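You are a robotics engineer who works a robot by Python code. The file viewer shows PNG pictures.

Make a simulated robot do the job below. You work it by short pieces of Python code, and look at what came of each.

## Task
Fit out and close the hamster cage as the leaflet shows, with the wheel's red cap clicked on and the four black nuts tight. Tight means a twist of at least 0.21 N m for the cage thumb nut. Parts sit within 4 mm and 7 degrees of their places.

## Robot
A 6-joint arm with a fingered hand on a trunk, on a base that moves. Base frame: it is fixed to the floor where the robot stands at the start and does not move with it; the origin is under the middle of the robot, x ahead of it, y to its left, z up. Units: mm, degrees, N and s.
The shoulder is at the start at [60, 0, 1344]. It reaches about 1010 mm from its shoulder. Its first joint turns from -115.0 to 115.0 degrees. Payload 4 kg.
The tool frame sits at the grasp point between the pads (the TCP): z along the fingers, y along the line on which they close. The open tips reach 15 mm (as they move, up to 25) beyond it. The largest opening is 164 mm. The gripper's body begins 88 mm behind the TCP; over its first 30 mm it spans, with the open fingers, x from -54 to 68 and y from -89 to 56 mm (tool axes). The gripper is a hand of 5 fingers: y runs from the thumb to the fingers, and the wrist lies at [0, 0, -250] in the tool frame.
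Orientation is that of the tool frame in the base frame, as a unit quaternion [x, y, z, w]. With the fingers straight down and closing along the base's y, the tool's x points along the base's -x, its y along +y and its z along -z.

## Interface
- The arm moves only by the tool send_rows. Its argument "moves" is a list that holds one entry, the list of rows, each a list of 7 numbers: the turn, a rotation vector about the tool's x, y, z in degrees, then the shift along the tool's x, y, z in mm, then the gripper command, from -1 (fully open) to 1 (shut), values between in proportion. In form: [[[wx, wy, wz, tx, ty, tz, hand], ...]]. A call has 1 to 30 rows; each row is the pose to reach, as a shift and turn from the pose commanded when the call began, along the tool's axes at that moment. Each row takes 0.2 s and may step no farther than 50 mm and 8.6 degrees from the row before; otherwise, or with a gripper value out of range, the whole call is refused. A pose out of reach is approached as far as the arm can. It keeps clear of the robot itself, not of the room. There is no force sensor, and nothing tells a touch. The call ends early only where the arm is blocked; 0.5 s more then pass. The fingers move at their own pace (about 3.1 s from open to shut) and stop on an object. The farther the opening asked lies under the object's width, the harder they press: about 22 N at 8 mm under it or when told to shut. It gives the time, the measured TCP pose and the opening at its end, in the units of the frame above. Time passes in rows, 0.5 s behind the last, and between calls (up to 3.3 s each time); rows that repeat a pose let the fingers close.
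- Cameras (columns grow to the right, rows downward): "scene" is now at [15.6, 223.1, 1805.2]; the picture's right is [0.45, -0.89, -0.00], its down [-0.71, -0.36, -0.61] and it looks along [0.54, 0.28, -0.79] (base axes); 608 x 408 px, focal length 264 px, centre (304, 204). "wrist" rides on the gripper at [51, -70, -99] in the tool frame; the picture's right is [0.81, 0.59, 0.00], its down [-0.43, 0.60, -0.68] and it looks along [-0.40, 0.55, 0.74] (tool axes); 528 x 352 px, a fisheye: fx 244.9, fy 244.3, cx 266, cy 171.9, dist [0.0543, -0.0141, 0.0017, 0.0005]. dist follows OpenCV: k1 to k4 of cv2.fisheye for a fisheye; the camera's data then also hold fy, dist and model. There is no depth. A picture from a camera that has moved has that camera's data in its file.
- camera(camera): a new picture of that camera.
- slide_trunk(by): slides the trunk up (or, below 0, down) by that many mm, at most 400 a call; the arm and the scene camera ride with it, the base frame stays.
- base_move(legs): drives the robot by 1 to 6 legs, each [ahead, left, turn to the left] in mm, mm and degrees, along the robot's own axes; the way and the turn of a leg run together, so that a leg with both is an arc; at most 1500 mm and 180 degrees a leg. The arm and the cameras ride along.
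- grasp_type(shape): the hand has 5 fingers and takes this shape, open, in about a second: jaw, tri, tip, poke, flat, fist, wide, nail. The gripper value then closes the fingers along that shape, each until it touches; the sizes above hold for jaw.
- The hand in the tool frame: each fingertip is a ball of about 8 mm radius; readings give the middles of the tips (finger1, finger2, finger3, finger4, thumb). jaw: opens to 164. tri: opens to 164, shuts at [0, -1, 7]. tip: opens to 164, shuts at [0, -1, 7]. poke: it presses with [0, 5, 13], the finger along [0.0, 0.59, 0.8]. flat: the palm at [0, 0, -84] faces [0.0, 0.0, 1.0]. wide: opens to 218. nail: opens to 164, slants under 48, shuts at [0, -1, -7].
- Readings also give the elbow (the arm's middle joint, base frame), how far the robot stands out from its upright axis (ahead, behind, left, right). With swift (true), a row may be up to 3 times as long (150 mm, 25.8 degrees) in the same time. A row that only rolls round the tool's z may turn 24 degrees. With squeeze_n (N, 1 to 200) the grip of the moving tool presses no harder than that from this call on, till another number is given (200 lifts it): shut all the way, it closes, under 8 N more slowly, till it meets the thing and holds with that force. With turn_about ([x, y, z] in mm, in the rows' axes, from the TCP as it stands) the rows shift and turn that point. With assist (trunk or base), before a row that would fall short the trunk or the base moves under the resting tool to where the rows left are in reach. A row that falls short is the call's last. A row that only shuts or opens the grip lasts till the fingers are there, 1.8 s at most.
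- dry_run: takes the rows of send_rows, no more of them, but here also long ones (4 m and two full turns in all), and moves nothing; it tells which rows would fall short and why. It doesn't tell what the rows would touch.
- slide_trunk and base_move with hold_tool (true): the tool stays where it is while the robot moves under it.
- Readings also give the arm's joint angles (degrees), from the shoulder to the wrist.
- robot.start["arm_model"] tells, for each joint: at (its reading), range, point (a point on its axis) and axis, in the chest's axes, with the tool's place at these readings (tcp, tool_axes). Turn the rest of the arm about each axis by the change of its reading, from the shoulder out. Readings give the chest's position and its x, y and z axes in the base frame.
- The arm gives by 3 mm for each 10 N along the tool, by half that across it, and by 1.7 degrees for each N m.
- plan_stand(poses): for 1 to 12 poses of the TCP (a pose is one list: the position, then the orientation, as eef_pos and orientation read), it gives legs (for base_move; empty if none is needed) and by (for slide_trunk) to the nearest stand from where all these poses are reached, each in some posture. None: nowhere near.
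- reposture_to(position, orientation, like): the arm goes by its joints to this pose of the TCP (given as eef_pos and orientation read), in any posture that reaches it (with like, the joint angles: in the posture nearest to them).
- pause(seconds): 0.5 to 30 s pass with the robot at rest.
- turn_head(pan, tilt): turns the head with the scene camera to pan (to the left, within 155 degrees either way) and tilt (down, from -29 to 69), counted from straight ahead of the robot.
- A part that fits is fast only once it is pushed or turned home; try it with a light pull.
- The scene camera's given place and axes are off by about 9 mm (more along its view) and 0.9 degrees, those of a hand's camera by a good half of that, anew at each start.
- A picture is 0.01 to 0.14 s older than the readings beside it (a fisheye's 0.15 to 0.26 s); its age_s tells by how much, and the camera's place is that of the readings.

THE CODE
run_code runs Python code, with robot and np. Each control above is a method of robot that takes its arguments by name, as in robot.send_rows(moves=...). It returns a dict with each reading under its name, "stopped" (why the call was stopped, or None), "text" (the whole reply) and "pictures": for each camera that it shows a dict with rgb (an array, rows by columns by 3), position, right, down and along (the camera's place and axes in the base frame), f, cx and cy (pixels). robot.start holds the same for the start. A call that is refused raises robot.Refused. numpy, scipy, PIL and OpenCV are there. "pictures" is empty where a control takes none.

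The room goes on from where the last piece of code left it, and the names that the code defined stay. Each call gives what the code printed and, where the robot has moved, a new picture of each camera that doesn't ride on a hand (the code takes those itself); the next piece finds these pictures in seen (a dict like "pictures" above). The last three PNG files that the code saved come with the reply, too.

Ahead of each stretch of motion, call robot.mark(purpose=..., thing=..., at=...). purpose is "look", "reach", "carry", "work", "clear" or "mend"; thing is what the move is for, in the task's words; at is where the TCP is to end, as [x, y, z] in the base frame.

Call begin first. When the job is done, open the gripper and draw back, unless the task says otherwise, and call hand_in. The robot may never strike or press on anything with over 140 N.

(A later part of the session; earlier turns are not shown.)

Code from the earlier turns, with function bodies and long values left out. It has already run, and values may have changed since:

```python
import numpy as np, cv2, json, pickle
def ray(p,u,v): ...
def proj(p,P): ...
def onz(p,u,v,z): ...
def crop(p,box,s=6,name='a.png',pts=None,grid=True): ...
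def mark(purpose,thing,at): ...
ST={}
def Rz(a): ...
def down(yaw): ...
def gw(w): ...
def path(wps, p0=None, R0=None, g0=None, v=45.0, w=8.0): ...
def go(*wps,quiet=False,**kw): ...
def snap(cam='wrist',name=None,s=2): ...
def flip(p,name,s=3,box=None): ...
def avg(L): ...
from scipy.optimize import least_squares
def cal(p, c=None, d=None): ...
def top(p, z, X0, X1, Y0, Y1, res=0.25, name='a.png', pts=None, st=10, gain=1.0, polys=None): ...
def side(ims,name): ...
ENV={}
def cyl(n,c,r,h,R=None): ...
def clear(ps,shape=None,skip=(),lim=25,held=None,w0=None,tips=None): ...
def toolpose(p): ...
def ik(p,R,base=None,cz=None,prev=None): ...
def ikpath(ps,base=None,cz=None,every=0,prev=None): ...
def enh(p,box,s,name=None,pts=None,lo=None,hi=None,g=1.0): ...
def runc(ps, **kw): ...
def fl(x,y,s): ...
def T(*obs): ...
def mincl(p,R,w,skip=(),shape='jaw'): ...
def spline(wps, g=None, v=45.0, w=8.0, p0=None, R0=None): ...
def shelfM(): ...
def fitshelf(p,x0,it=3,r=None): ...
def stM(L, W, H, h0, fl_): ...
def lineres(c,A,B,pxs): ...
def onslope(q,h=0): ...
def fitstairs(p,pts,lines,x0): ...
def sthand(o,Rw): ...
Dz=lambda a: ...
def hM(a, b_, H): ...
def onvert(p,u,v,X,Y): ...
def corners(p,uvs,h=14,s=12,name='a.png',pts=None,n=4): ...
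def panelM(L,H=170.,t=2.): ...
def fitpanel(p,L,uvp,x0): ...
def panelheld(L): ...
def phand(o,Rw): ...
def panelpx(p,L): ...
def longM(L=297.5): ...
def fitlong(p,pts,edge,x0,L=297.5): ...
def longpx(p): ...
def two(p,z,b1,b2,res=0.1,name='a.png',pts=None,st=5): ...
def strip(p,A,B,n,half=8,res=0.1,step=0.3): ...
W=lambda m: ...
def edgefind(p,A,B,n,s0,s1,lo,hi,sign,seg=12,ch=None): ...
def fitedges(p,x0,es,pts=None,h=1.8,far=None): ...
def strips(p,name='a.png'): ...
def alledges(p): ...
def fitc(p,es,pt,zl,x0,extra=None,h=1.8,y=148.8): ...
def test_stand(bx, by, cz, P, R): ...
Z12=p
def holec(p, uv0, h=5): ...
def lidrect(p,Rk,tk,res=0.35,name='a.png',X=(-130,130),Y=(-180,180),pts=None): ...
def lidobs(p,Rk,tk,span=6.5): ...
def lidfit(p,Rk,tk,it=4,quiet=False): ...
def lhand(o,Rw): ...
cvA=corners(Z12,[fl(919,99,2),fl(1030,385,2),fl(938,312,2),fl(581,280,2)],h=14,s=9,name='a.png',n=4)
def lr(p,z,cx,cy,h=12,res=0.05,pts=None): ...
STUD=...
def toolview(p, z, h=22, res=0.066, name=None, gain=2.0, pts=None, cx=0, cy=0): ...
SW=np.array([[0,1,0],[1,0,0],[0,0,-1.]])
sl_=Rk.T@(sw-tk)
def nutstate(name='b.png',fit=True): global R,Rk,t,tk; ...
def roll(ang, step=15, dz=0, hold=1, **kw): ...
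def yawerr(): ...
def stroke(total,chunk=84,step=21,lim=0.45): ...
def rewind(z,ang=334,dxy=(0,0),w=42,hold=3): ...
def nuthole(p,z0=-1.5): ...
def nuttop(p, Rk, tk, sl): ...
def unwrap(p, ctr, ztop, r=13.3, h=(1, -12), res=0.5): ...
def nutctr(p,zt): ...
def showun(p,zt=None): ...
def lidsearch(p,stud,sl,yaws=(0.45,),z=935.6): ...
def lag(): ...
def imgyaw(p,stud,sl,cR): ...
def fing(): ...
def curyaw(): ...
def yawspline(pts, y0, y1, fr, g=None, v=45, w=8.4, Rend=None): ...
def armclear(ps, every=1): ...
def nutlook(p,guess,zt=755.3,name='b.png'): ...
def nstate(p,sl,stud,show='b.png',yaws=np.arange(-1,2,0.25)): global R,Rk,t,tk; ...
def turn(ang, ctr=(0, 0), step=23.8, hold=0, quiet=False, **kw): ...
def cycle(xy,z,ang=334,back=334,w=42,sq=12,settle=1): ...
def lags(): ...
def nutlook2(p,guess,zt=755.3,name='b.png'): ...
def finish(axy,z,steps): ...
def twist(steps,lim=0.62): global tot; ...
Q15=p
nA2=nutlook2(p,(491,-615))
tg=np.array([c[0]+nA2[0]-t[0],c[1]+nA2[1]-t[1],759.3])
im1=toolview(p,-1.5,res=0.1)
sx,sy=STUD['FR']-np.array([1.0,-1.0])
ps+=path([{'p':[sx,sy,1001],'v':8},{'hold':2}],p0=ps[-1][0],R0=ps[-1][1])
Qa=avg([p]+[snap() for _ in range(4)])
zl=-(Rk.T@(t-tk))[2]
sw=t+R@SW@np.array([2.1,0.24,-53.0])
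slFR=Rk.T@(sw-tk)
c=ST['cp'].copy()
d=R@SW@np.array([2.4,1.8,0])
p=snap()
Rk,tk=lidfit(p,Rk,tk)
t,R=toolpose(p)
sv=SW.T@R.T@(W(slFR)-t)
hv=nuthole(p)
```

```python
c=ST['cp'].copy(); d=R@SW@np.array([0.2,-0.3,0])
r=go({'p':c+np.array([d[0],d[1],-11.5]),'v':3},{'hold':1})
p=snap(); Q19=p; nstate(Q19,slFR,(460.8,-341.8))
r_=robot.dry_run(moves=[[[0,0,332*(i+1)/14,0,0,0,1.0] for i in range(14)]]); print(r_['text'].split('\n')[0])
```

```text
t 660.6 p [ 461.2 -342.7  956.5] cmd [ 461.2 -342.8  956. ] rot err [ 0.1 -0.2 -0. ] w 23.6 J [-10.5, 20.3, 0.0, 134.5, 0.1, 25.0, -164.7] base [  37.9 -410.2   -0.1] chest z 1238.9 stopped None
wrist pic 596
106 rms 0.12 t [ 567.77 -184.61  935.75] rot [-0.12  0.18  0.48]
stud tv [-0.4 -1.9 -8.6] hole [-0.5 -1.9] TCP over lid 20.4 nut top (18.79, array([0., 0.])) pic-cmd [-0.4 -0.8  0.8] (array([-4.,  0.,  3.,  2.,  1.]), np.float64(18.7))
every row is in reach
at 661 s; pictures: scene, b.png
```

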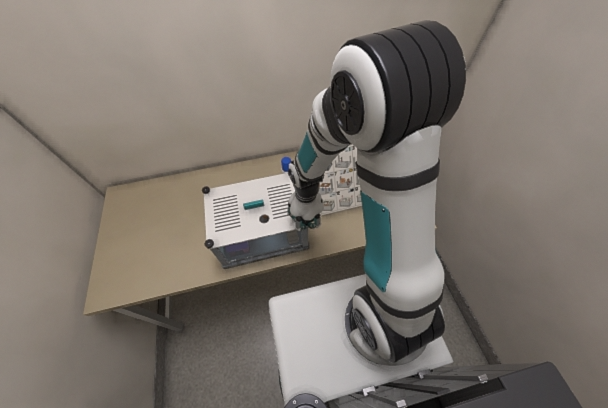

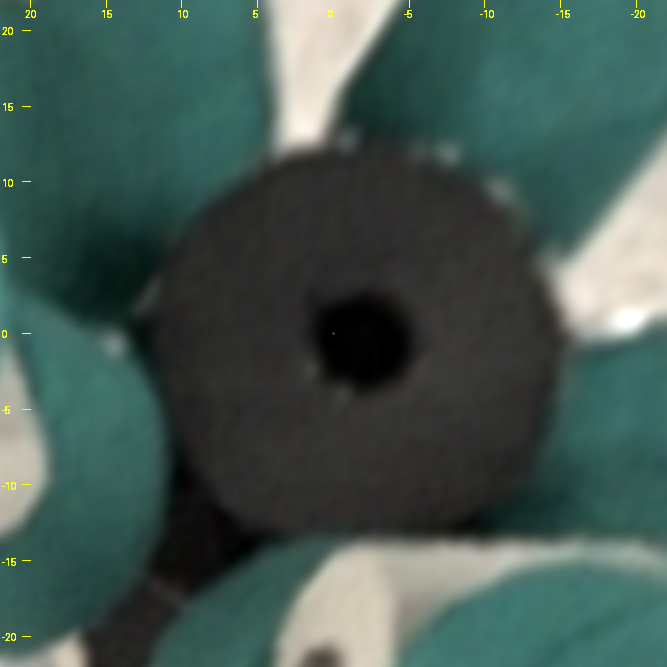

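```python
mark('work','black nut',ST['cp'])
c_ax=ST['cp']+ST['cR']@np.array([-1.5,-0.4,0]); axy=c_ax[:2]
r=turn(332,ctr=(-1.5,-0.4),hold=2)
p=snap(); nstate(p,slFR,(460.8,-341.8),yaws=np.arange(-3,2,0.25),show=None); ims=[toolview(p,-1.5,res=0.13)]
p0=cycle(axy,955.3); p=snap(); print('lag',round(lag(),2)); nstate(p,slFR,(460.8,-341.8),yaws=np.arange(-3,2,0.25),show=None); ims.append(toolview(p,-1.5,res=0.13))
side(ims,'a.png')
```

```text
t 664.2 p [ 463.8 -343.1  956.2] cmd [ 462.  -342.9  956. ] rot err [ 0.1 -0.3 -0.1] w 23.6 J [-10.3, 20.4, 0.0, 134.5, 0.3, 24.8, 167.0] base [  37.8 -410.1   -0.1] chest z 1238.8 stopped None
wrist pic 597
41 rms 0.16 t [ 568.27 -184.29  936.67] rot [-0.07 -0.32  0.46]
stud tv [-0.2 -1.5 -7.9] hole [-0.4 -1.7] TCP over lid 19.6 nut top (18.1, array([0.1, 0.2])) pic-cmd [ 0.2 -0.1 -0.1] (array([-4.,  0.,  3.,  2.,  1.]), np.float64(18.5))
wrist pic 598
   grip: hole [ 1.5 -2.4] (array([ 3.,  0.,  1., -4., -1.]), np.float64(17.4)) J7 -167.4
t 674.9 p [ 462.3 -339.1  952.7] cmd [ 461.8 -341.3  955.3] rot err [ 0.   0.  -0.1] w 20.3 J [-10.9, 20.9, 0.0, 134.4, -0.1, 24.6, 168.0] base [  37.9 -410.2   -0.1] chest z 1237.7 stopped None
wrist pic 599
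lag -0.06
38 rms 0.17 t [ 568.44 -184.44  936.06] rot [-0.13 -0.43  0.59]
stud tv [-0.2  0.9 -4.7] hole [ 1.2 -0.6] TCP over lid 16.5 nut top (17.16, array([0.1, 0.5])) pic-cmd [-0.   0.3 -3.2] (array([ 4., -3., -4., -5.,  1.]), np.float64(15.9))
at 675 s; pictures: scene, a.png
```

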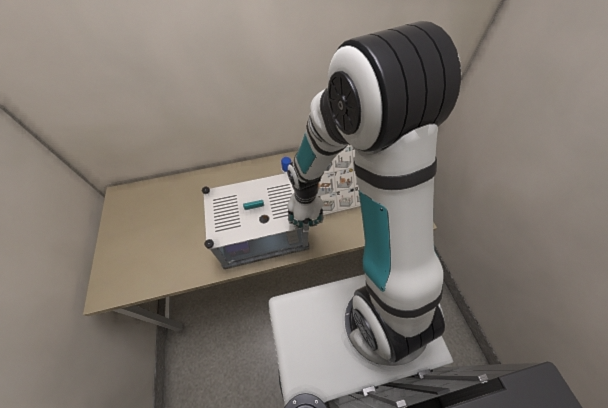

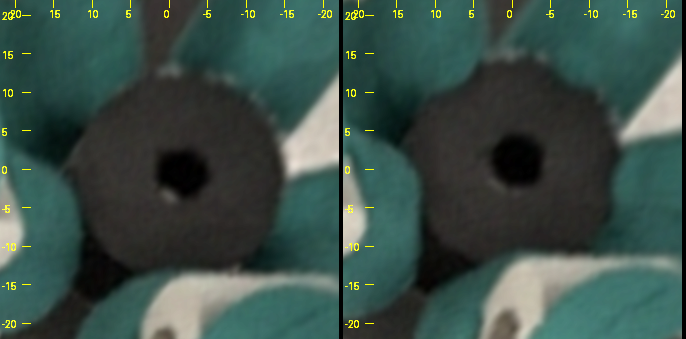

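```python
axy=axy+np.array([0,-0.7]); ims=[]
for z in (956.0,955.8):
    p0=cycle(axy,z); p=snap(); print('lag',round(lag(),2)); nstate(p,slFR,(460.8,-341.8),yaws=np.arange(-3,2,0.25),show=None); ims.append(toolview(p,-1.5,res=0.13))
    if lag()>0.4: break
side(ims,'a.png')
```

```text
wrist pic 600
   grip: hole [-0.2 -1.3] (array([-2., -1.,  3.,  1., -0.]), np.float64(19.7)) J7 -166.2
t 685.0 p [ 462.3 -340.7  954.3] cmd [ 461.8 -342.   956. ] rot err [-0.  -0.2 -0.3] w 25.3 J [-10.6, 20.6, 0.0, 134.5, 0.0, 24.6, 167.8] base [  37.8 -410.3   -0.1] chest z 1238.6 stopped None
wrist pic 601
lag -0.29
39 rms 0.16 t [ 571.39 -185.4   936.49] rot [-0.19 -0.37 -0.33]
stud tv [ 0.  -0.8 -6. ] hole [-0.4 -1. ] TCP over lid 17.8 nut top (16.03, array([0.1, 0.4])) pic-cmd [ 1.3  0.2 -1.9] (array([ 2., -0., -1.,  1., -0.]), np.float64(19.2))
wrist pic 602
   grip: hole [-1.2 -0.9] (array([-0., -2.,  0.,  1., -1.]), np.float64(19.3)) J7 -167.0
t 695.2 p [ 461.5 -342.2  955.1] cmd [ 461.8 -342.   955.8] rot err [ 0.1 -0.1  0.2] w 24.4 J [-10.6, 20.8, 0.0, 134.4, 0.1, 24.6, 167.3] base [  37.8 -410.1   -0.1] chest z 1238.6 stopped None
wrist pic 603
lag 0.18
39 rms 0.17 t [ 567.   -182.83  936.78] rot [-0.13 -0.33  0.74]
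stud tv [-0.6 -0.3 -5.4] hole [-0.6 -0.7] TCP over lid 17.2 nut top (15.93, array([0.1, 0.2])) pic-cmd [-0.9  1.  -2. ] (array([-0., -2., -3.,  2., -1.]), np.float64(19.0))
at 695 s; pictures: scene, a.png
```

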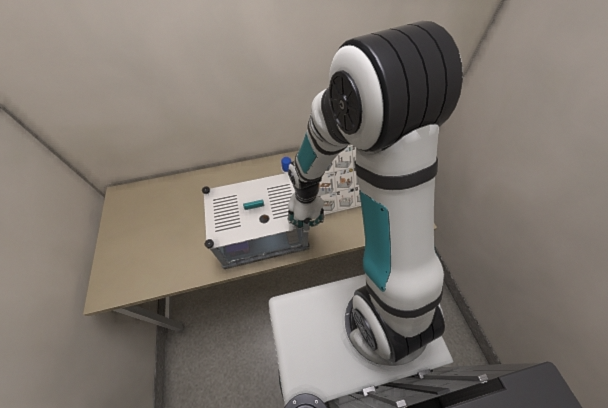

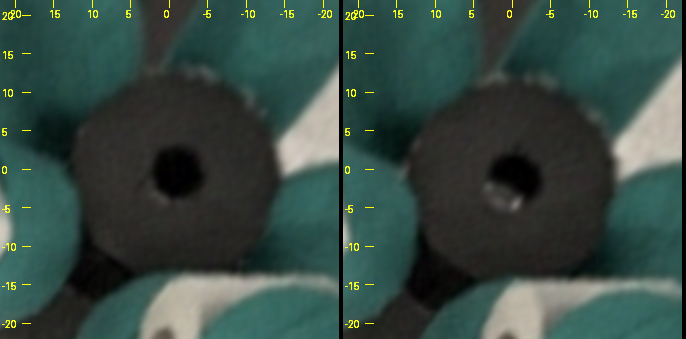

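```python
tot=0
pl=finish(axy,954.8,[(160,20),(40,10),(24,8),(20,7),(20,7)])
```

```text
wrist pic 604
   grip: hole [ 0.3 -2.2] (array([ 1.,  5.,  0., -2.,  1.]), np.float64(16.9)) J7 -166.8
wrist pic 605
160 -0.04 -0.08 (array([ 4., -3., -6., -3., -2.]), np.float64(15.7)) -6.2
wrist pic 606
200 0.09 0.14 (array([  2.,  -3., -12.,  -8.,  -2.]), np.float64(15.7)) 33.0
wrist pic 607
224 0.45 0.56 (array([  3.,  -3., -12.,  -8.,   0.]), np.float64(15.7)) 56.3
wrist pic 608
244 0.98 0.98 (array([  3.,  -3., -12.,  -8.,   1.]), np.float64(15.8)) 76.0
at 708 s; pictures: scene, a.png
```

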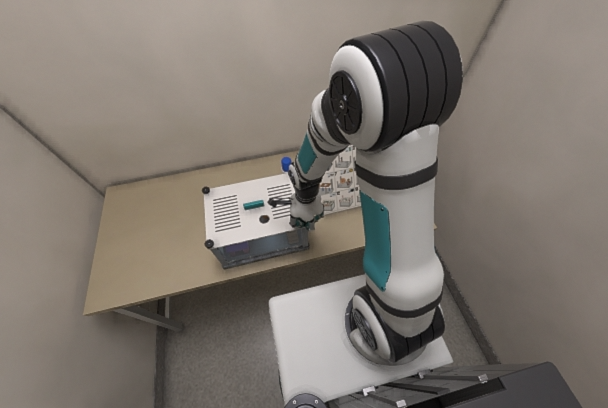

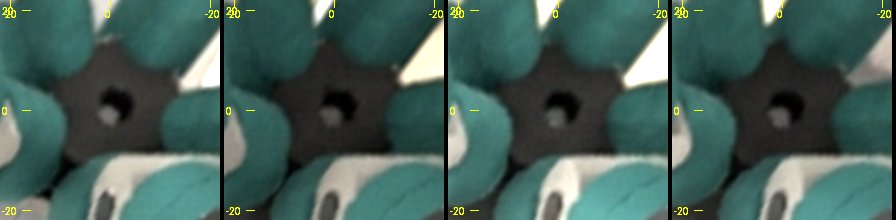

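```python
cyl('nFR',[461,-342,943],14,7.5)
mark('clear','black nut',ST['cp']+np.array([0,0,40]))
r=go({'g':gw(44)},squeeze_n=200)
p=snap(); print('released',lag())
y0=curyaw(); c=ST['cp'].copy(); print(y0)
mark('reach','black nut',[673.5,-25.5,953])
ps=spline([(c+np.array([2,3,30]),None),([520,-255,1010],None),([630,-90,1015],None),([671,-28,992],None)],v=42)
ps+=path([{'p':[673.5,-25.5,980],'v':12},{'hold':2}],p0=ps[-1][0],R0=ps[-1][1])
print(clear(ps,w0=44,skip=('sBL','sFR'))); ikpath(ps)
r=runc(ps)
p=snap(); Q20=p; flip(p,'a.png',2)
Rk,tk=lidsearch(p,(673.5,-26),sl_,np.arange(-1,2,0.25)); t,R=toolpose(p); print(SW.T@R.T@(W(sl_)-t),(Rk.T@(t-tk))[2],t)
nB=nutlook2(p,W(sl_)[:2],zt=tk[2]+14.8)
```

```text
t 710.0 p [ 461.2 -341.3  953.7] cmd [ 461.8 -342.   954.8] rot err [ 0.2 -0.3  0.2] w 44.7 J [-10.5, 20.6, 0.0, 134.6, 0.6, 24.3, 76.8] base [  37.8 -410.1   -0.1] chest z 1239.9 stopped None
wrist pic 609
released 0.2158623411937284
-66.99999999999999
rows 15 clear: [('nBL', (18.5, 'f2t', 11))]
{'nBL': (18.5, 'f2t', 11)}
margin [ 78.2  34.4  14.6 164.   19.7  71.3] max step [ 3.9  7.5 11.3  0.   3.9  3.9] last [-33.8  58.4  60.6   0.   60.9 100.7]
t 713.1 p [674.  -25.4 978.9] cmd [673.5 -25.5 980. ] rot err [ 0.2 -0.2  0.1] w 44.7 J [-33.8, 57.0, 0.0, 62.8, 0.1, 59.8, 100.5] base [  37.9 -410.2   -0.1] chest z 1239.2 stopped None
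wrist pic 610
start yaw 0.5 46
47 rms 0.06 t [ 569.27 -184.42  936.11] rot [0.07 0.09 0.45]
[  2.6  -1.7 -31.6] 43.327368989617014 [674.  -23.8 979.5]
nut [  nan   nan 950.9] TCP [674.  -23.8 979.5]
at 713 s; pictures: scene, a.png, b.png
```

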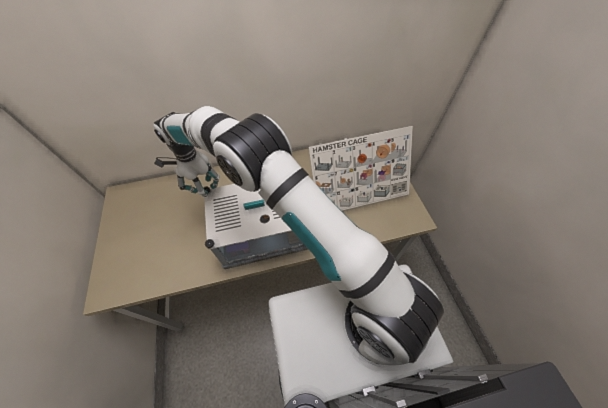

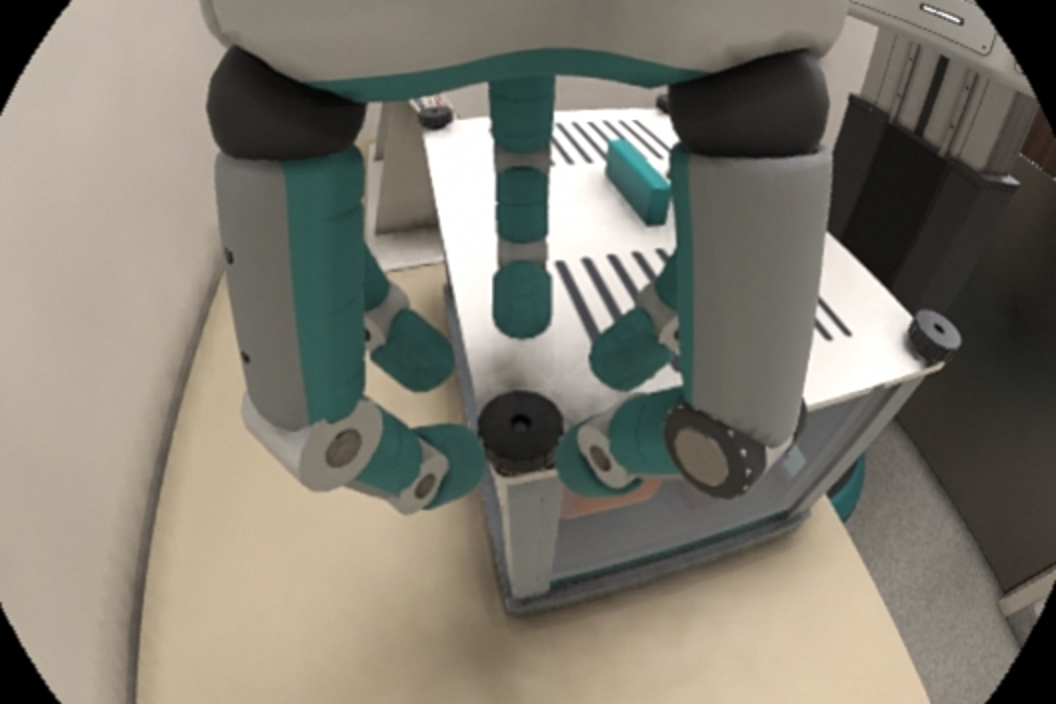

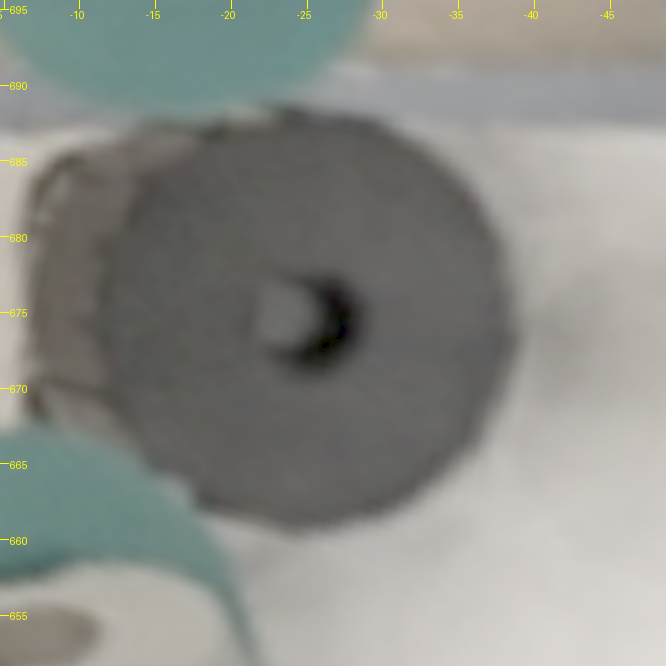

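```python
c=ST['cp'].copy(); tg=c+np.array([0.4,-0.8,-26.4])
r=go({'p':tg+np.array([0,0,8]),'v':18},{'p':tg,'v':8},{'g':1.0},{'hold':4},squeeze_n=200)
p=snap(); print(fing(),lag(),imgyaw(p,(674,-25.5),sl_,ST['cR'])); nstate(p,sl_,(674,-25.5),show=None)
mark('work','black nut',ST['cp']); tot=0
pl=twist([(15,7.5),(12,6),(12,6)],lim=0.8); print(imgyaw(pl,(674,-25.5),sl_,ST['cR']))
```

```text
t 716.2 p [674.7 -26.  953.1] cmd [673.9 -26.3 953.6] rot err [ 0.2 -0.2  0.3] w 21.3 J [-33.7, 59.1, 0.0, 62.9, 0.1, 57.5, 100.4] base [  37.9 -410.2   -0.1] chest z 1239.2 stopped None
wrist pic 611
start yaw 0.0 34
43 rms 0.07 t [ 569.15 -185.57  936.43] rot [-0.05  0.08  0.43]
(array([-1.,  2.,  3.,  1., -1.]), np.float64(18.6)) 0.31046805780151543 -0.29
43 rms 0.07 t [ 569.15 -185.57  936.43] rot [-0.05  0.08  0.43]
stud tv [ 1.4 -1.  -5.5] hole [0.7 0.1] TCP over lid 17.3 nut top (14.46, array([ 0.4, -0.1])) pic-cmd [-0.   0.1 -0.2] (array([-1.,  2.,  3.,  1., -1.]), np.float64(18.6))
wrist pic 612
15 0.5 0.58 (array([ -7., -12., -11.,  -8.,   1.]), np.float64(16.1)) 115.2
wrist pic 613
27 0.95 0.88 (array([-7., -7., -9., -9.,  1.]), np.float64(16.3)) 126.8
start yaw 0.0 30
57 rms 0.07 t [ 569.73 -185.78  937.21] rot [-0.    0.03  0.52]
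0.37
at 719 s; pictures: scene, a.png
```

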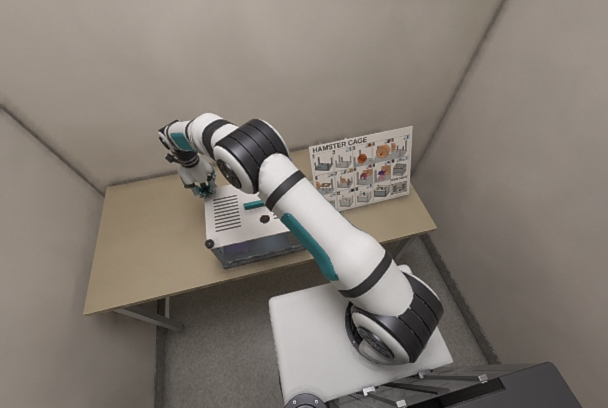

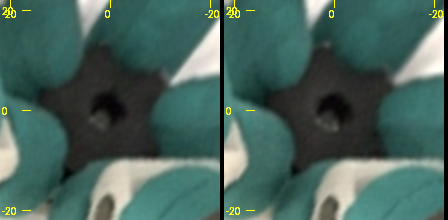

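```python
mark('clear','black nut',ST['cp']+np.array([0,0,40]))
r=go({'g':gw(46)},squeeze_n=15)
p=snap(); print('released',lag(),imgyaw(p,(674,-25.5),sl_,ST['cR']))
y0=curyaw(); c=ST['cp'].copy(); print(y0)
for yaw in (-94,-100,-108): print(yaw,mincl(np.array([812.5,-345.5,850.]),down(yaw),64,skip=('bottle',)),ik(np.array([812.5,-345.5,850.]),down(yaw)))
mark('reach','bottle',[812.5,-345.5,850])
ps=spline([(c+np.array([4,-3,30]),None),([745,-110,1000],None,gw(64)),([800,-280,975],None),([812,-342,935],None)],v=42)
ps+=path([{'p':[812.5,-345.5,920],'v':14},{'hold':2}],p0=ps[-1][0],R0=ps[-1][1],g0=gw(64))
print(clear(ps,w0=46,skip=('sBL',))); ikpath(ps); print(armclear(ps))
r=runc(ps)
p=snap(); B1=p; flip(p,'a.png',2)
top(p,869,782,842,-375,-315,res=0.08,name='b.png',st=5,pts=[[toolpose(p)[0][0],toolpose(p)[0][1],869]]); print(toolpose(p)[0])
```

```text
t 720.1 p [674.4 -24.1 953.5] cmd [673.9 -26.3 953.6] rot err [-0.1  0.1 -0. ] w 45.1 J [-33.8, 59.5, 0.0, 62.1, -0.1, 58.3, 127.8] base [  37.8 -410.1   -0.1] chest z 1239.3 stopped None
wrist pic 614
start yaw -0.75 17
41 rms 0.02 t [ 567.73 -171.15  937.67] rot [-0.17 -0.03  0.51]
released -0.025703770263655907 -0.62
-94.0
-94 (46.4, 'leaflet', 'palm') (array([-5.3, 77.8, 43.6,  0. , 58.7, 99.2]), np.float64(732.0844844493881))
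-100 (45.4, 'leaflet', 'palm') (array([ -5.3,  77.8,  43.6,   0. ,  58.7, 105.2]), np.float64(732.0844844493881))
-108 (45.1, 'leaflet', 'palm') (array([ -5.3,  77.8,  43.6,   0. ,  58.7, 113.2]), np.float64(732.0844844493881))
rows 15 clear: [('nBL', (23.8, 'f4t', 0))]
{'nBL': (23.8, 'f4t', 0)}
margin [ 79.3  76.4  46.7 164.   14.4  45.4] max step [3.2 2.7 3.2 0.  2.1 3.2] last [-5.3 69.5 48.7  0.  61.7 99.2]
200.0
t 723.2 p [ 813.6 -343.1  919. ] cmd [ 812.5 -345.5  920. ] rot err [-0.1  0.1 -0. ] w 63.4 J [-5.3, 68.0, 0.0, 51.2, -0.1, 60.7, 99.2] base [  37.9 -410.2   -0.1] chest z 1238.6 stopped None
wrist pic 615
[ 812.8 -347.1  919.9]
at 723 s; pictures: scene, a.png, b.png
```

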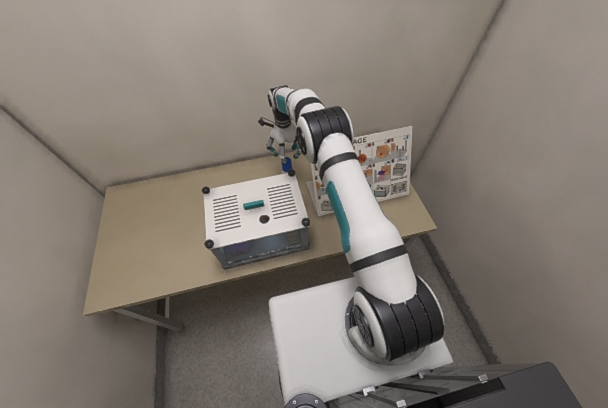

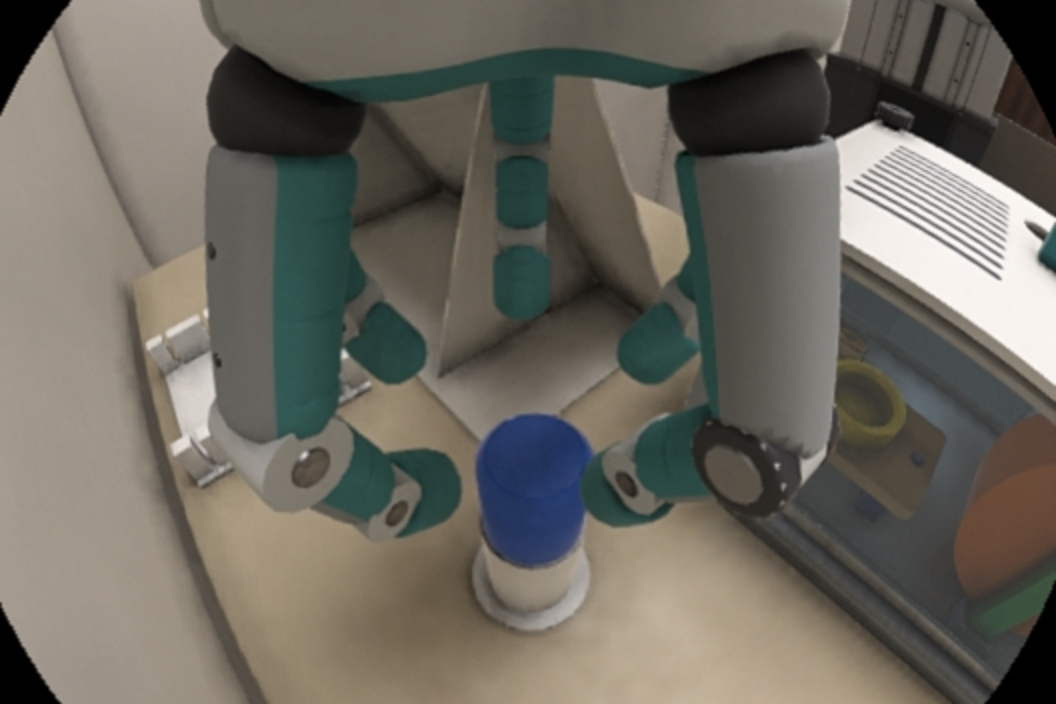

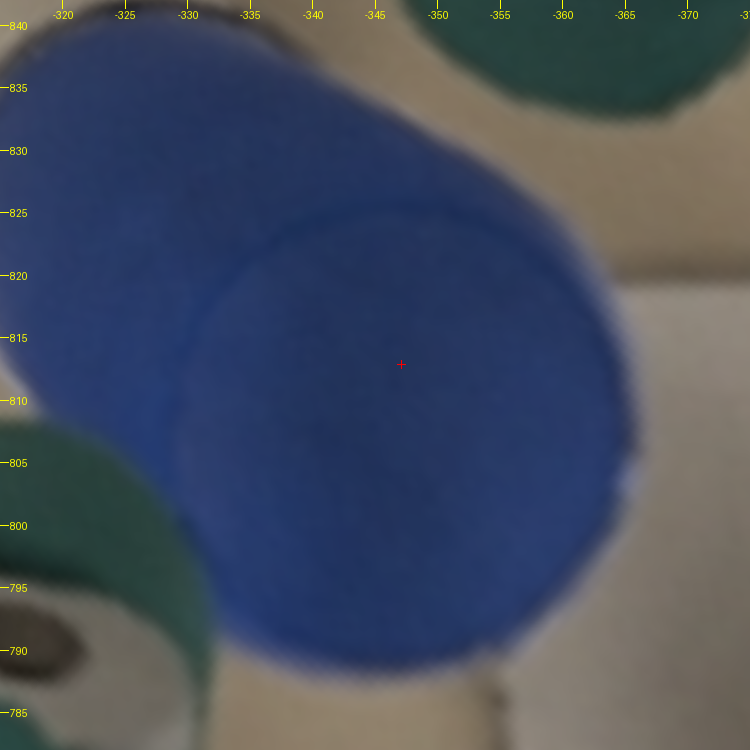

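```python
uvB=proj(cal(B1),np.array([[807,-347.3,869]]))[0]
print(T((B1,*uvB),(Z12,*cvA(885,128))))
print([onz(B1,*fl(x,y,2),743) for x,y in [(473,577),(590,577),(532,630)]])
top(B1,743,765,855,-390,-300,res=0.12,name='a.png',st=10)
flip(Q15,'c.png',5,box=(0,20,130,160))
```

```text
[809.7, -344.0, 874.5] err 0.9
[ 809.7 -344.   874.5]
[array([ 835. , -365.4,  743. ]), array([ 784.3, -322.4,  743. ]), array([ 829.1, -320.6,  743. ])]
at 723 s; pictures: a.png, c.png
```

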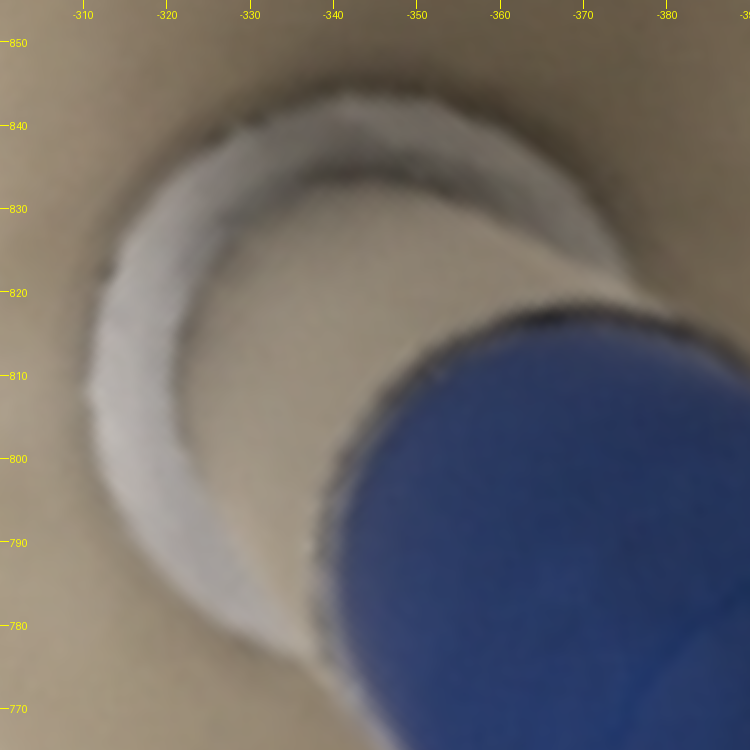

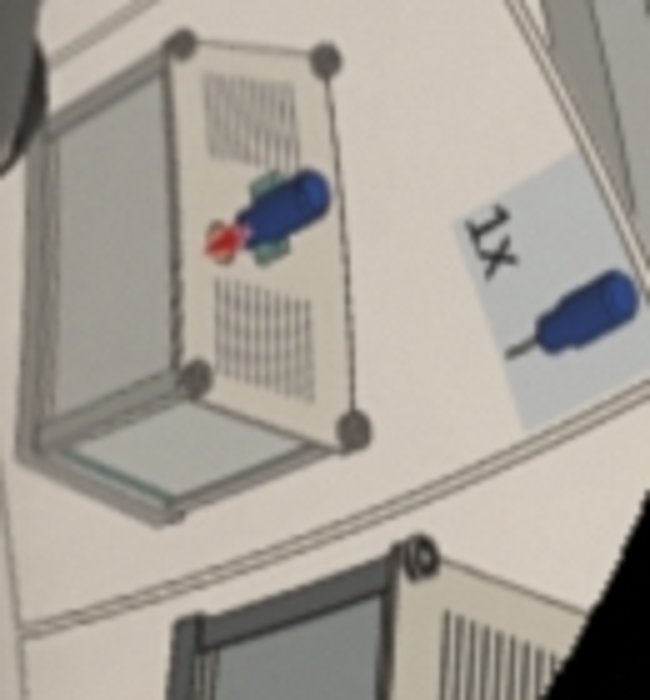

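```python
c=ST['cp'].copy(); tg=np.array([c[0]-3.1,c[1]+2.4,856.5]); mark('reach','bottle',tg)
r=go({'p':tg+np.array([0,0,30]),'v':20},{'p':tg,'v':15},{'g':1.0},{'hold':4},squeeze_n=15)
p=snap(); B2=p; flip(p,'a.png',2); print(fing(),ST['r']['fingertips'])
```

```text
t 726.5 p [ 808.7 -342.7  856.1] cmd [ 809.4 -343.1  856.5] rot err [-0.1  0.1 -0. ] w 38.2 J [-5.4, 74.5, 0.0, 48.6, 0.0, 56.8, 99.3] base [  37.9 -410.2   -0.1] chest z 1238.5 stopped None
wrist pic 616
(array([-0.,  1., -1., -1.,  1.]), np.float64(27.0)) [[27.4, -9.0, 6.5], [15.6, 21.9, 5.0], [-14.6, 20.6, 6.7], [-24.7, -7.7, 6.9], [0.4, -28.2, 7.2]]
at 727 s; pictures: scene, a.png
```

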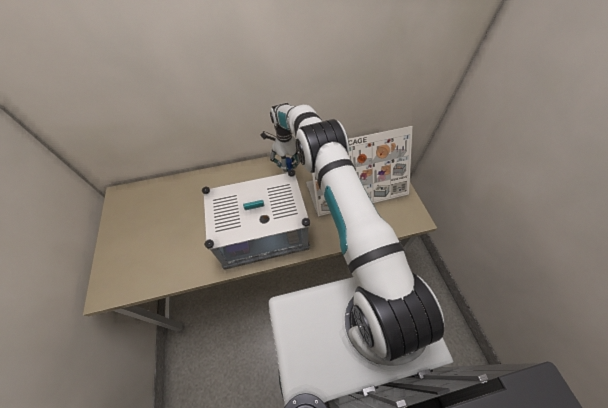

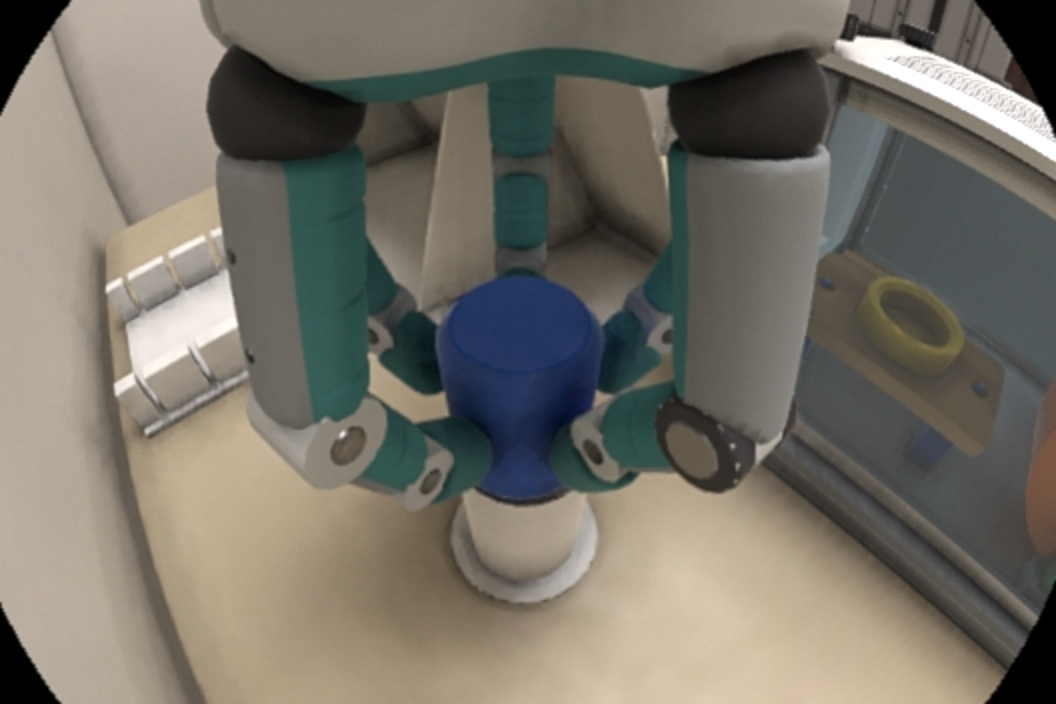

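```python
mark('carry','bottle',[513,-209,980])
c=ST['cp'].copy()
r=go({'p':c+np.array([0,0,20]),'v':10},{'p':c+np.array([0,0,110]),'v':24},{'hold':2})
p=snap(); B3=p; flip(p,'a.png',2); print(fing())
s=snap('scene'); crop(s,(255,110,325,190),12,'b.png')
```

```text
t 728.4 p [ 809.7 -341.   964.7] cmd [ 809.4 -343.1  966.5] rot err [-0.1  0.1 -0. ] w 38.2 J [-5.6, 62.9, 0.0, 53.9, -0.1, 63.1, 99.5] base [  37.9 -410.2   -0.1] chest z 1238.5 stopped None
wrist pic 617
(array([ 3.,  2., -1., -2.,  1.]), np.float64(26.4))
scene pic 618
at 728 s; pictures: scene, a.png, b.png
```

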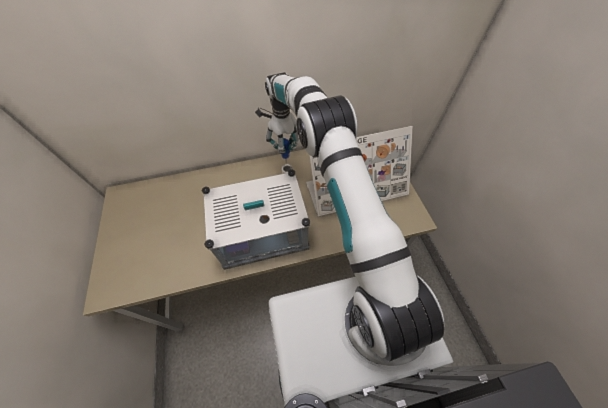

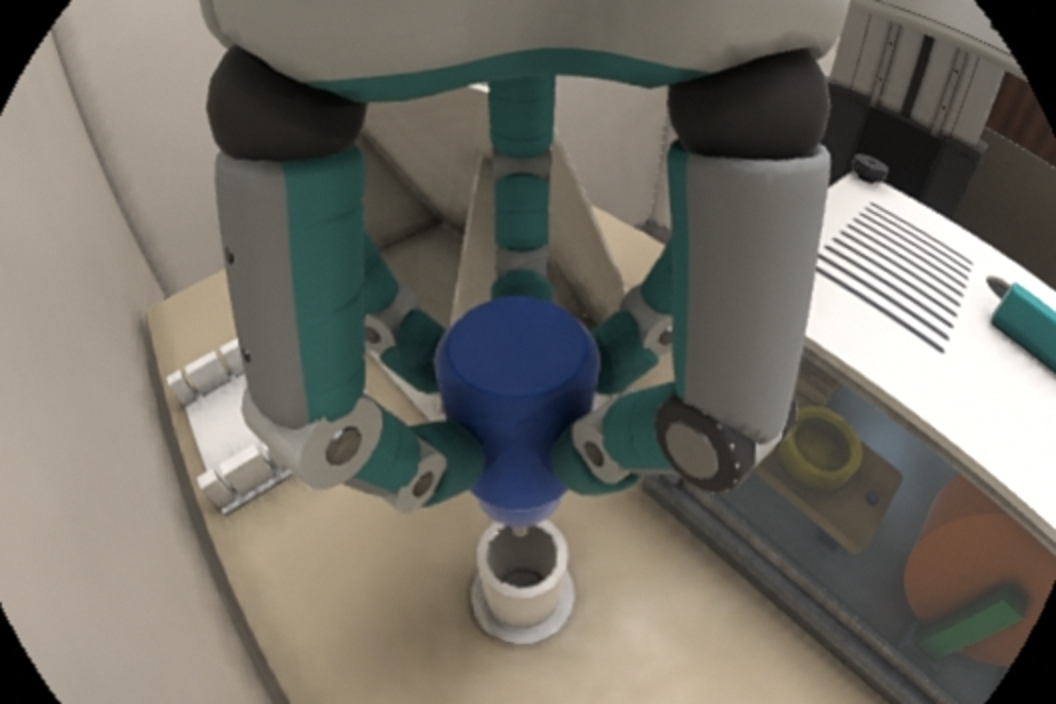

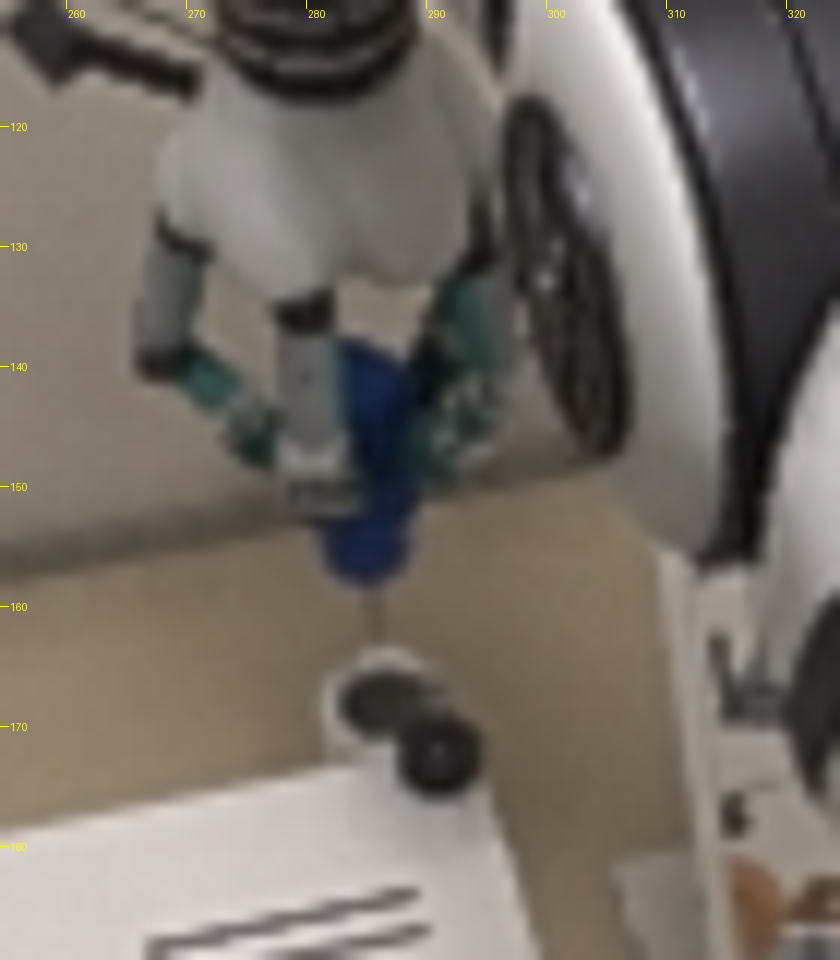

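```python
side([enh(B2,(215,70,315,220),5),enh(B3,(215,70,315,220),5)],'a.png')
side([toolview(B2,17.9,h=26,res=0.1,gain=1.6,pts=[(0,0)]),toolview(B3,11,h=26,res=0.1,gain=1.6,pts=[(0,0)])],'b.png')
```

```text
at 728 s; pictures: a.png, b.png
```

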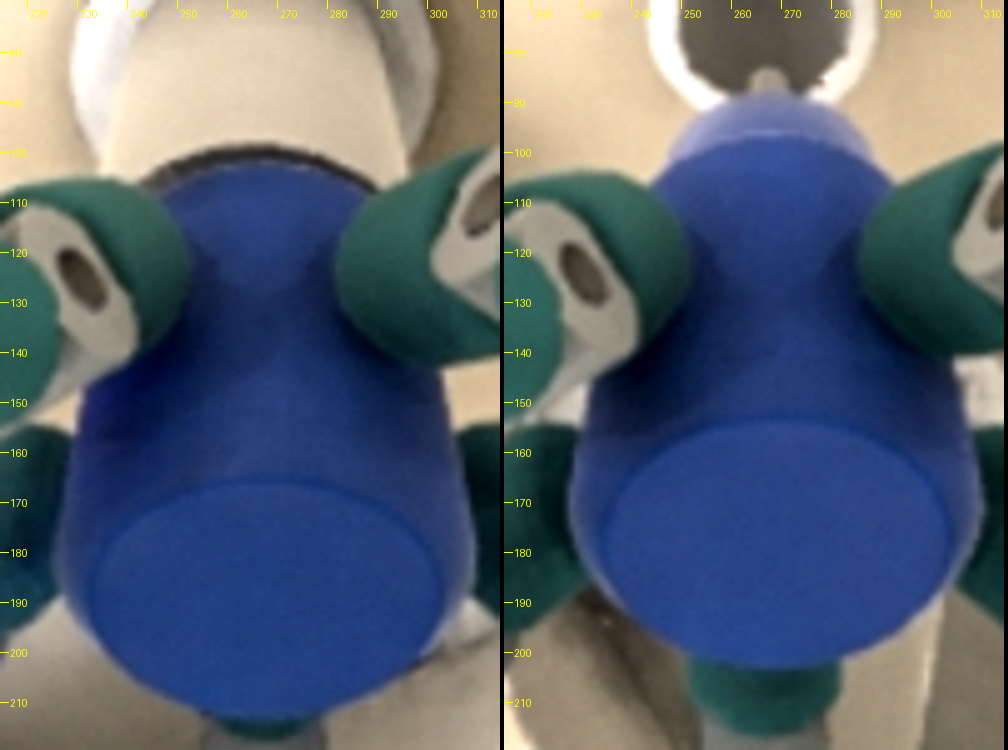

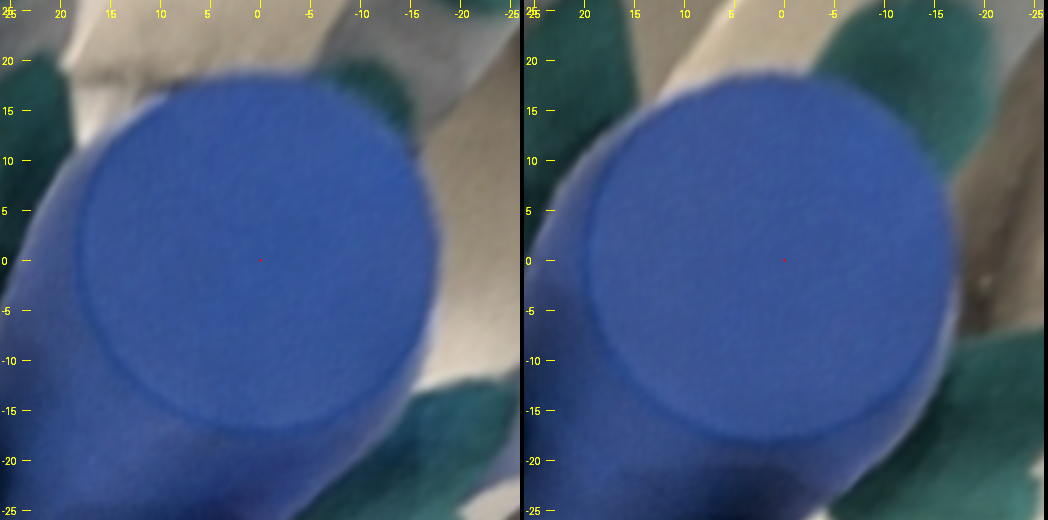

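```python
def bpx(x,y,k): return (215+(x-504*k)/5-.5,70+y/5-.5)
def ringfit(p,top_px,sh_px,x0,fix=None,r1=None,L=None,prior=None):
    t,R=toolpose(p); Rv=R@SW; c=cal(p)
    def rad(px_,C,n):
        px_=np.array(px_); rr=ray(c,px_[:,0],px_[:,1]); s=((C-c['position'])@n)/(rr@n); return np.linalg.norm(c['position']+s[:,None]*rr-C,axis=1)
    def f(x):
        C=t+Rv@x[:3]; n=Rv@np.array([np.tan(np.radians(x[3])),np.tan(np.radians(x[4])),1]); n/=np.linalg.norm(n)
        return np.r_[(rad(top_px,C,n)-x[5])/0.15,(rad(sh_px,C-n*x[6],n)-x[7])/0.3,(x-x0)/prior]
    s=least_squares(f,x0); 
    with np.printoptions(precision=2): print(s.x,np.sqrt(np.diag(np.linalg.inv(s.jac.T@s.jac))))
    return s.x
topB2=[bpx(*q,0) for q in [(265,480),(180,497),(115,545),(92,598),(110,650),(180,705),(270,720),(360,700),(420,650),(441,598),(420,545),(350,497)]]
shB2=[bpx(*q,0) for q in [(260,160),(200,170),(160,197),(320,170),(365,197)]]
topB3=[bpx(*q,1) for q in [(775,420),(690,437),(625,485),(602,540),(625,600),(690,652),(780,668),(865,652),(930,600),(950,540),(928,485),(860,437)]]
shB3=[bpx(*q,1) for q in [(770,135),(710,145),(660,182),(830,145),(885,182)]]
xa=ringfit(B2,topB2,shB2,np.array([0.5,0.4,17.9,0,0,17.8,58,20.]),prior=np.array([5,5,0.7,0.5,0.5,3,20,0.7]))
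xb=ringfit(B3,topB3,shB3,np.array([0,1,13,0,0,xa[5],xa[6],xa[7]]),prior=np.array([5,5,5,8,8,0.05,0.5,0.1]))
S3=s
print(proj(cal(S3),np.array([ST['p']+np.array([0,0,13]),ST['p']+np.array([0,0,-45]),ST['p']+np.array([0,0,-112]),[809.5,-344.3,817]])))
```

```text
[ 0.97  0.12 17.99 -0.55  0.66 17.71 62.87 20.01] [0.62 0.44 0.68 0.27 0.24 0.16 1.57 0.52]
[-0.81  2.25 12.53 -1.64  0.92 17.74 62.23 19.96] [0.23 0.17 0.28 0.22 0.22 0.05 0.47 0.1 ]
[[283.6 141.2]
 [284.7 151.8]
 [285.8 162.9]
 [287.1 168.3]]
at 728 s; pictures: none, as the robot has not moved
```

```python
c=ST['cp'].copy(); y0=curyaw()
ps=path([{'hold':2}])+spline([(c+np.array([-2,1,40]),None),([790,-333,1075],None),([765,-320,1092],None)],v=30)+[]
ps+=[ps[-1]]*1
held=np.array([[1,1,z,r_] for z,r_ in [(-5,20),(15,20),(35,20),(55,17),(70,12),(85,4),(100,4),(114,4)]],float)
print(clear(ps,w0=38,held=held,skip=('bottle',))); ikpath(ps)
r=runc(ps,squeeze_n=200)
p=snap(); B4=p; print(fing())
side([toolview(B3,12.5,h=26,res=0.1,gain=1.6,pts=[(0,0)]),toolview(B4,12.5,h=26,res=0.1,gain=1.6,pts=[(0,0)])],'b.png'); flip(p,'a.png',2)
```

```text
rows 9 clear: []
{}
margin [104.2  64.7  49.5 164.   10.6  70.3] max step [1.2 5.1 6.8 0.  2.  1.2] last [ -7.8  46.7  64.6   0.   68.7 101.7]
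t 730.8 p [ 765.7 -319.5 1089.7] cmd [ 765. -320. 1092.] rot err [-0.1  0.1 -0. ] w 38.5 J [-7.9, 45.6, 0.0, 66.4, -0.1, 67.9, 101.8] base [  37.9 -410.2   -0.1] chest z 1238.5 stopped None
wrist pic 619
(array([ 2., -1., -1., -2.,  1.]), np.float64(26.7))
at 731 s; pictures: scene, b.png, a.png
```

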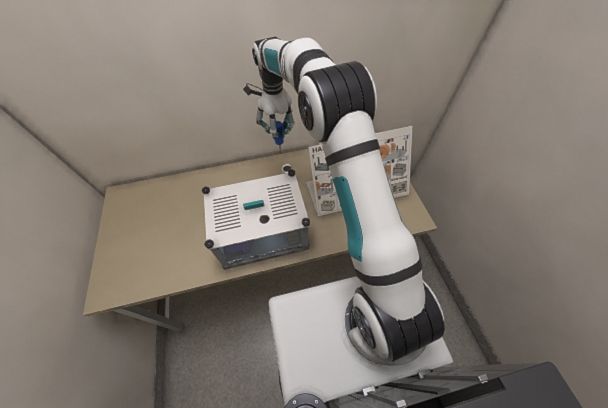

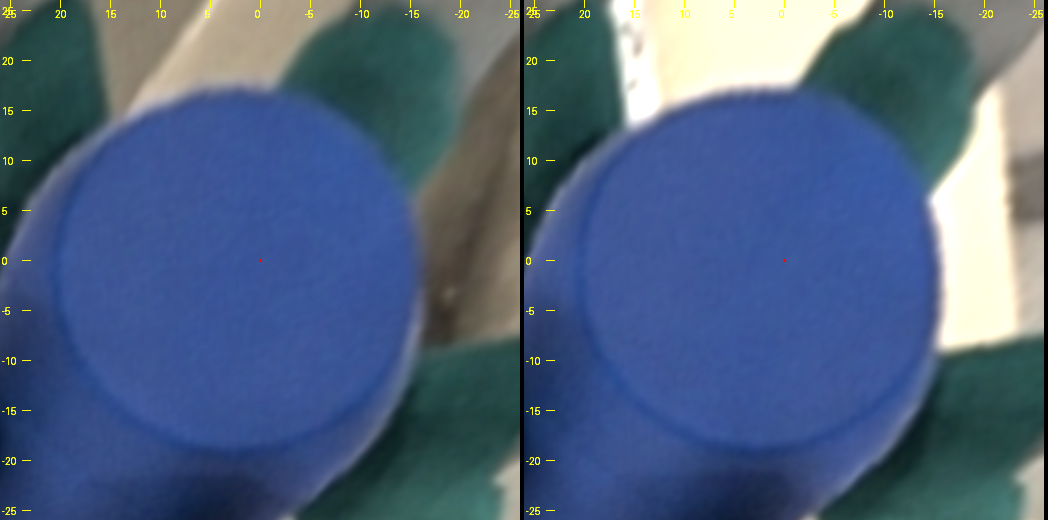

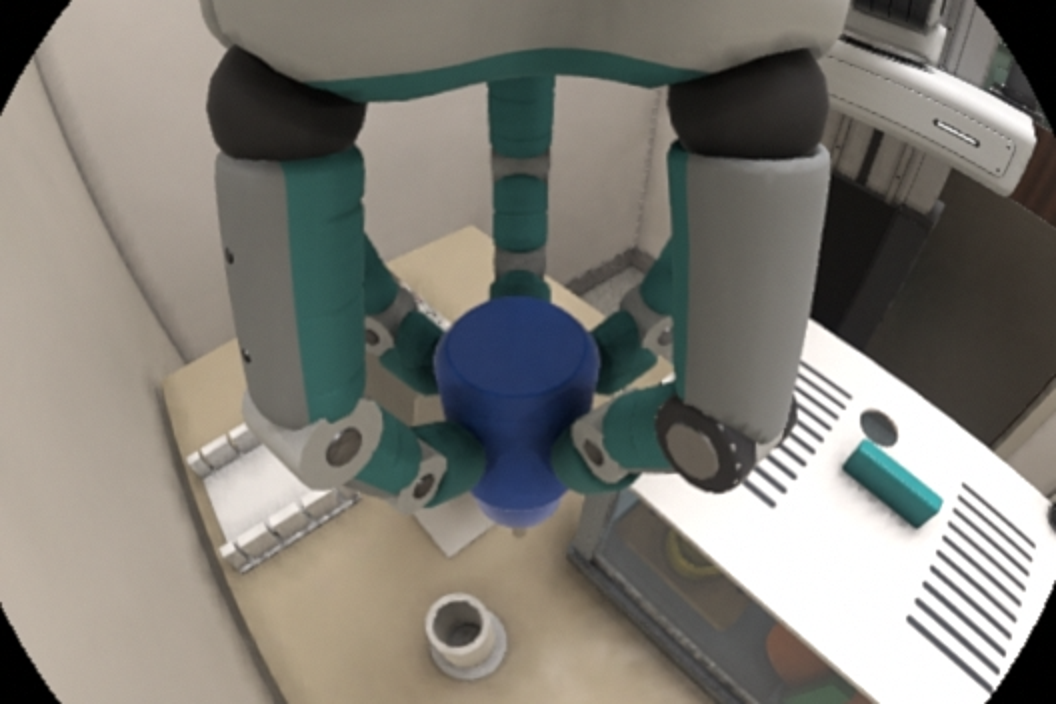

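```python
hole_l=np.array([-57.3,-24.7,0.]); hw=np.array([569.3,-184.6,936])+Rz(0.45)@hole_l; print(hw)
tgt=hw-ST['cR']@SW@np.array([1.3,1.0,0]); 
ps=spline([([650,-285,1100],None),([545,-232,1095],None),([tgt[0]+2,tgt[1]-1,1078],None)],v=40)
ps+=path([{'p':[tgt[0],tgt[1],1066],'v':12},{'hold':2}],p0=ps[-1][0],R0=ps[-1][1])
print(clear(ps,w0=38,held=held,skip=('bottle',))); ikpath(ps)
r=runc(ps)
p=snap(); B5=p; flip(p,'a.png',2)
Rk,tk=lidsearch(p,(674,-25.5),sl_,np.arange(-0.5,1.5,0.25)); t,R=toolpose(p); print(SW.T@R.T@(W(hole_l)-t),t)
toolview(p,-(Rk.T@(t-tk))[2],h=30,res=0.08,gain=1.0,name='b.png',pts=[(0,0)]);
```

```text
[ 512.2 -209.7  936. ]
rows 13 clear: [('lid', (12.3, 'held', 12))]
{'lid': (12.3, 'held', 12)}
margin [ 85.9  34.   30.7 164.   16.1  52. ] max step [3.3 5.3 8.4 0.  3.1 3.3] last [-26.1  17.  116.3   0.   46.6 120. ]
t 733.8 p [ 512.3 -206.9 1065.7] cmd [ 511.3 -208.4 1066. ] rot err [ 0.1 -0.1 -0. ] w 38.4 J [-26.0, 16.3, 0.0, 117.3, 0.2, 46.1, 119.8] base [  37.9 -410.2   -0.1] chest z 1238.5 stopped None
wrist pic 620
start yaw 0.0 46
47 rms 0.1 t [ 566.89 -185.01  934.25] rot [-0.2  -0.45  0.69]
[   3.1    0.5 -130.8] [ 509.4 -207.8 1064.7]
at 734 s; pictures: scene, a.png, b.png
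```

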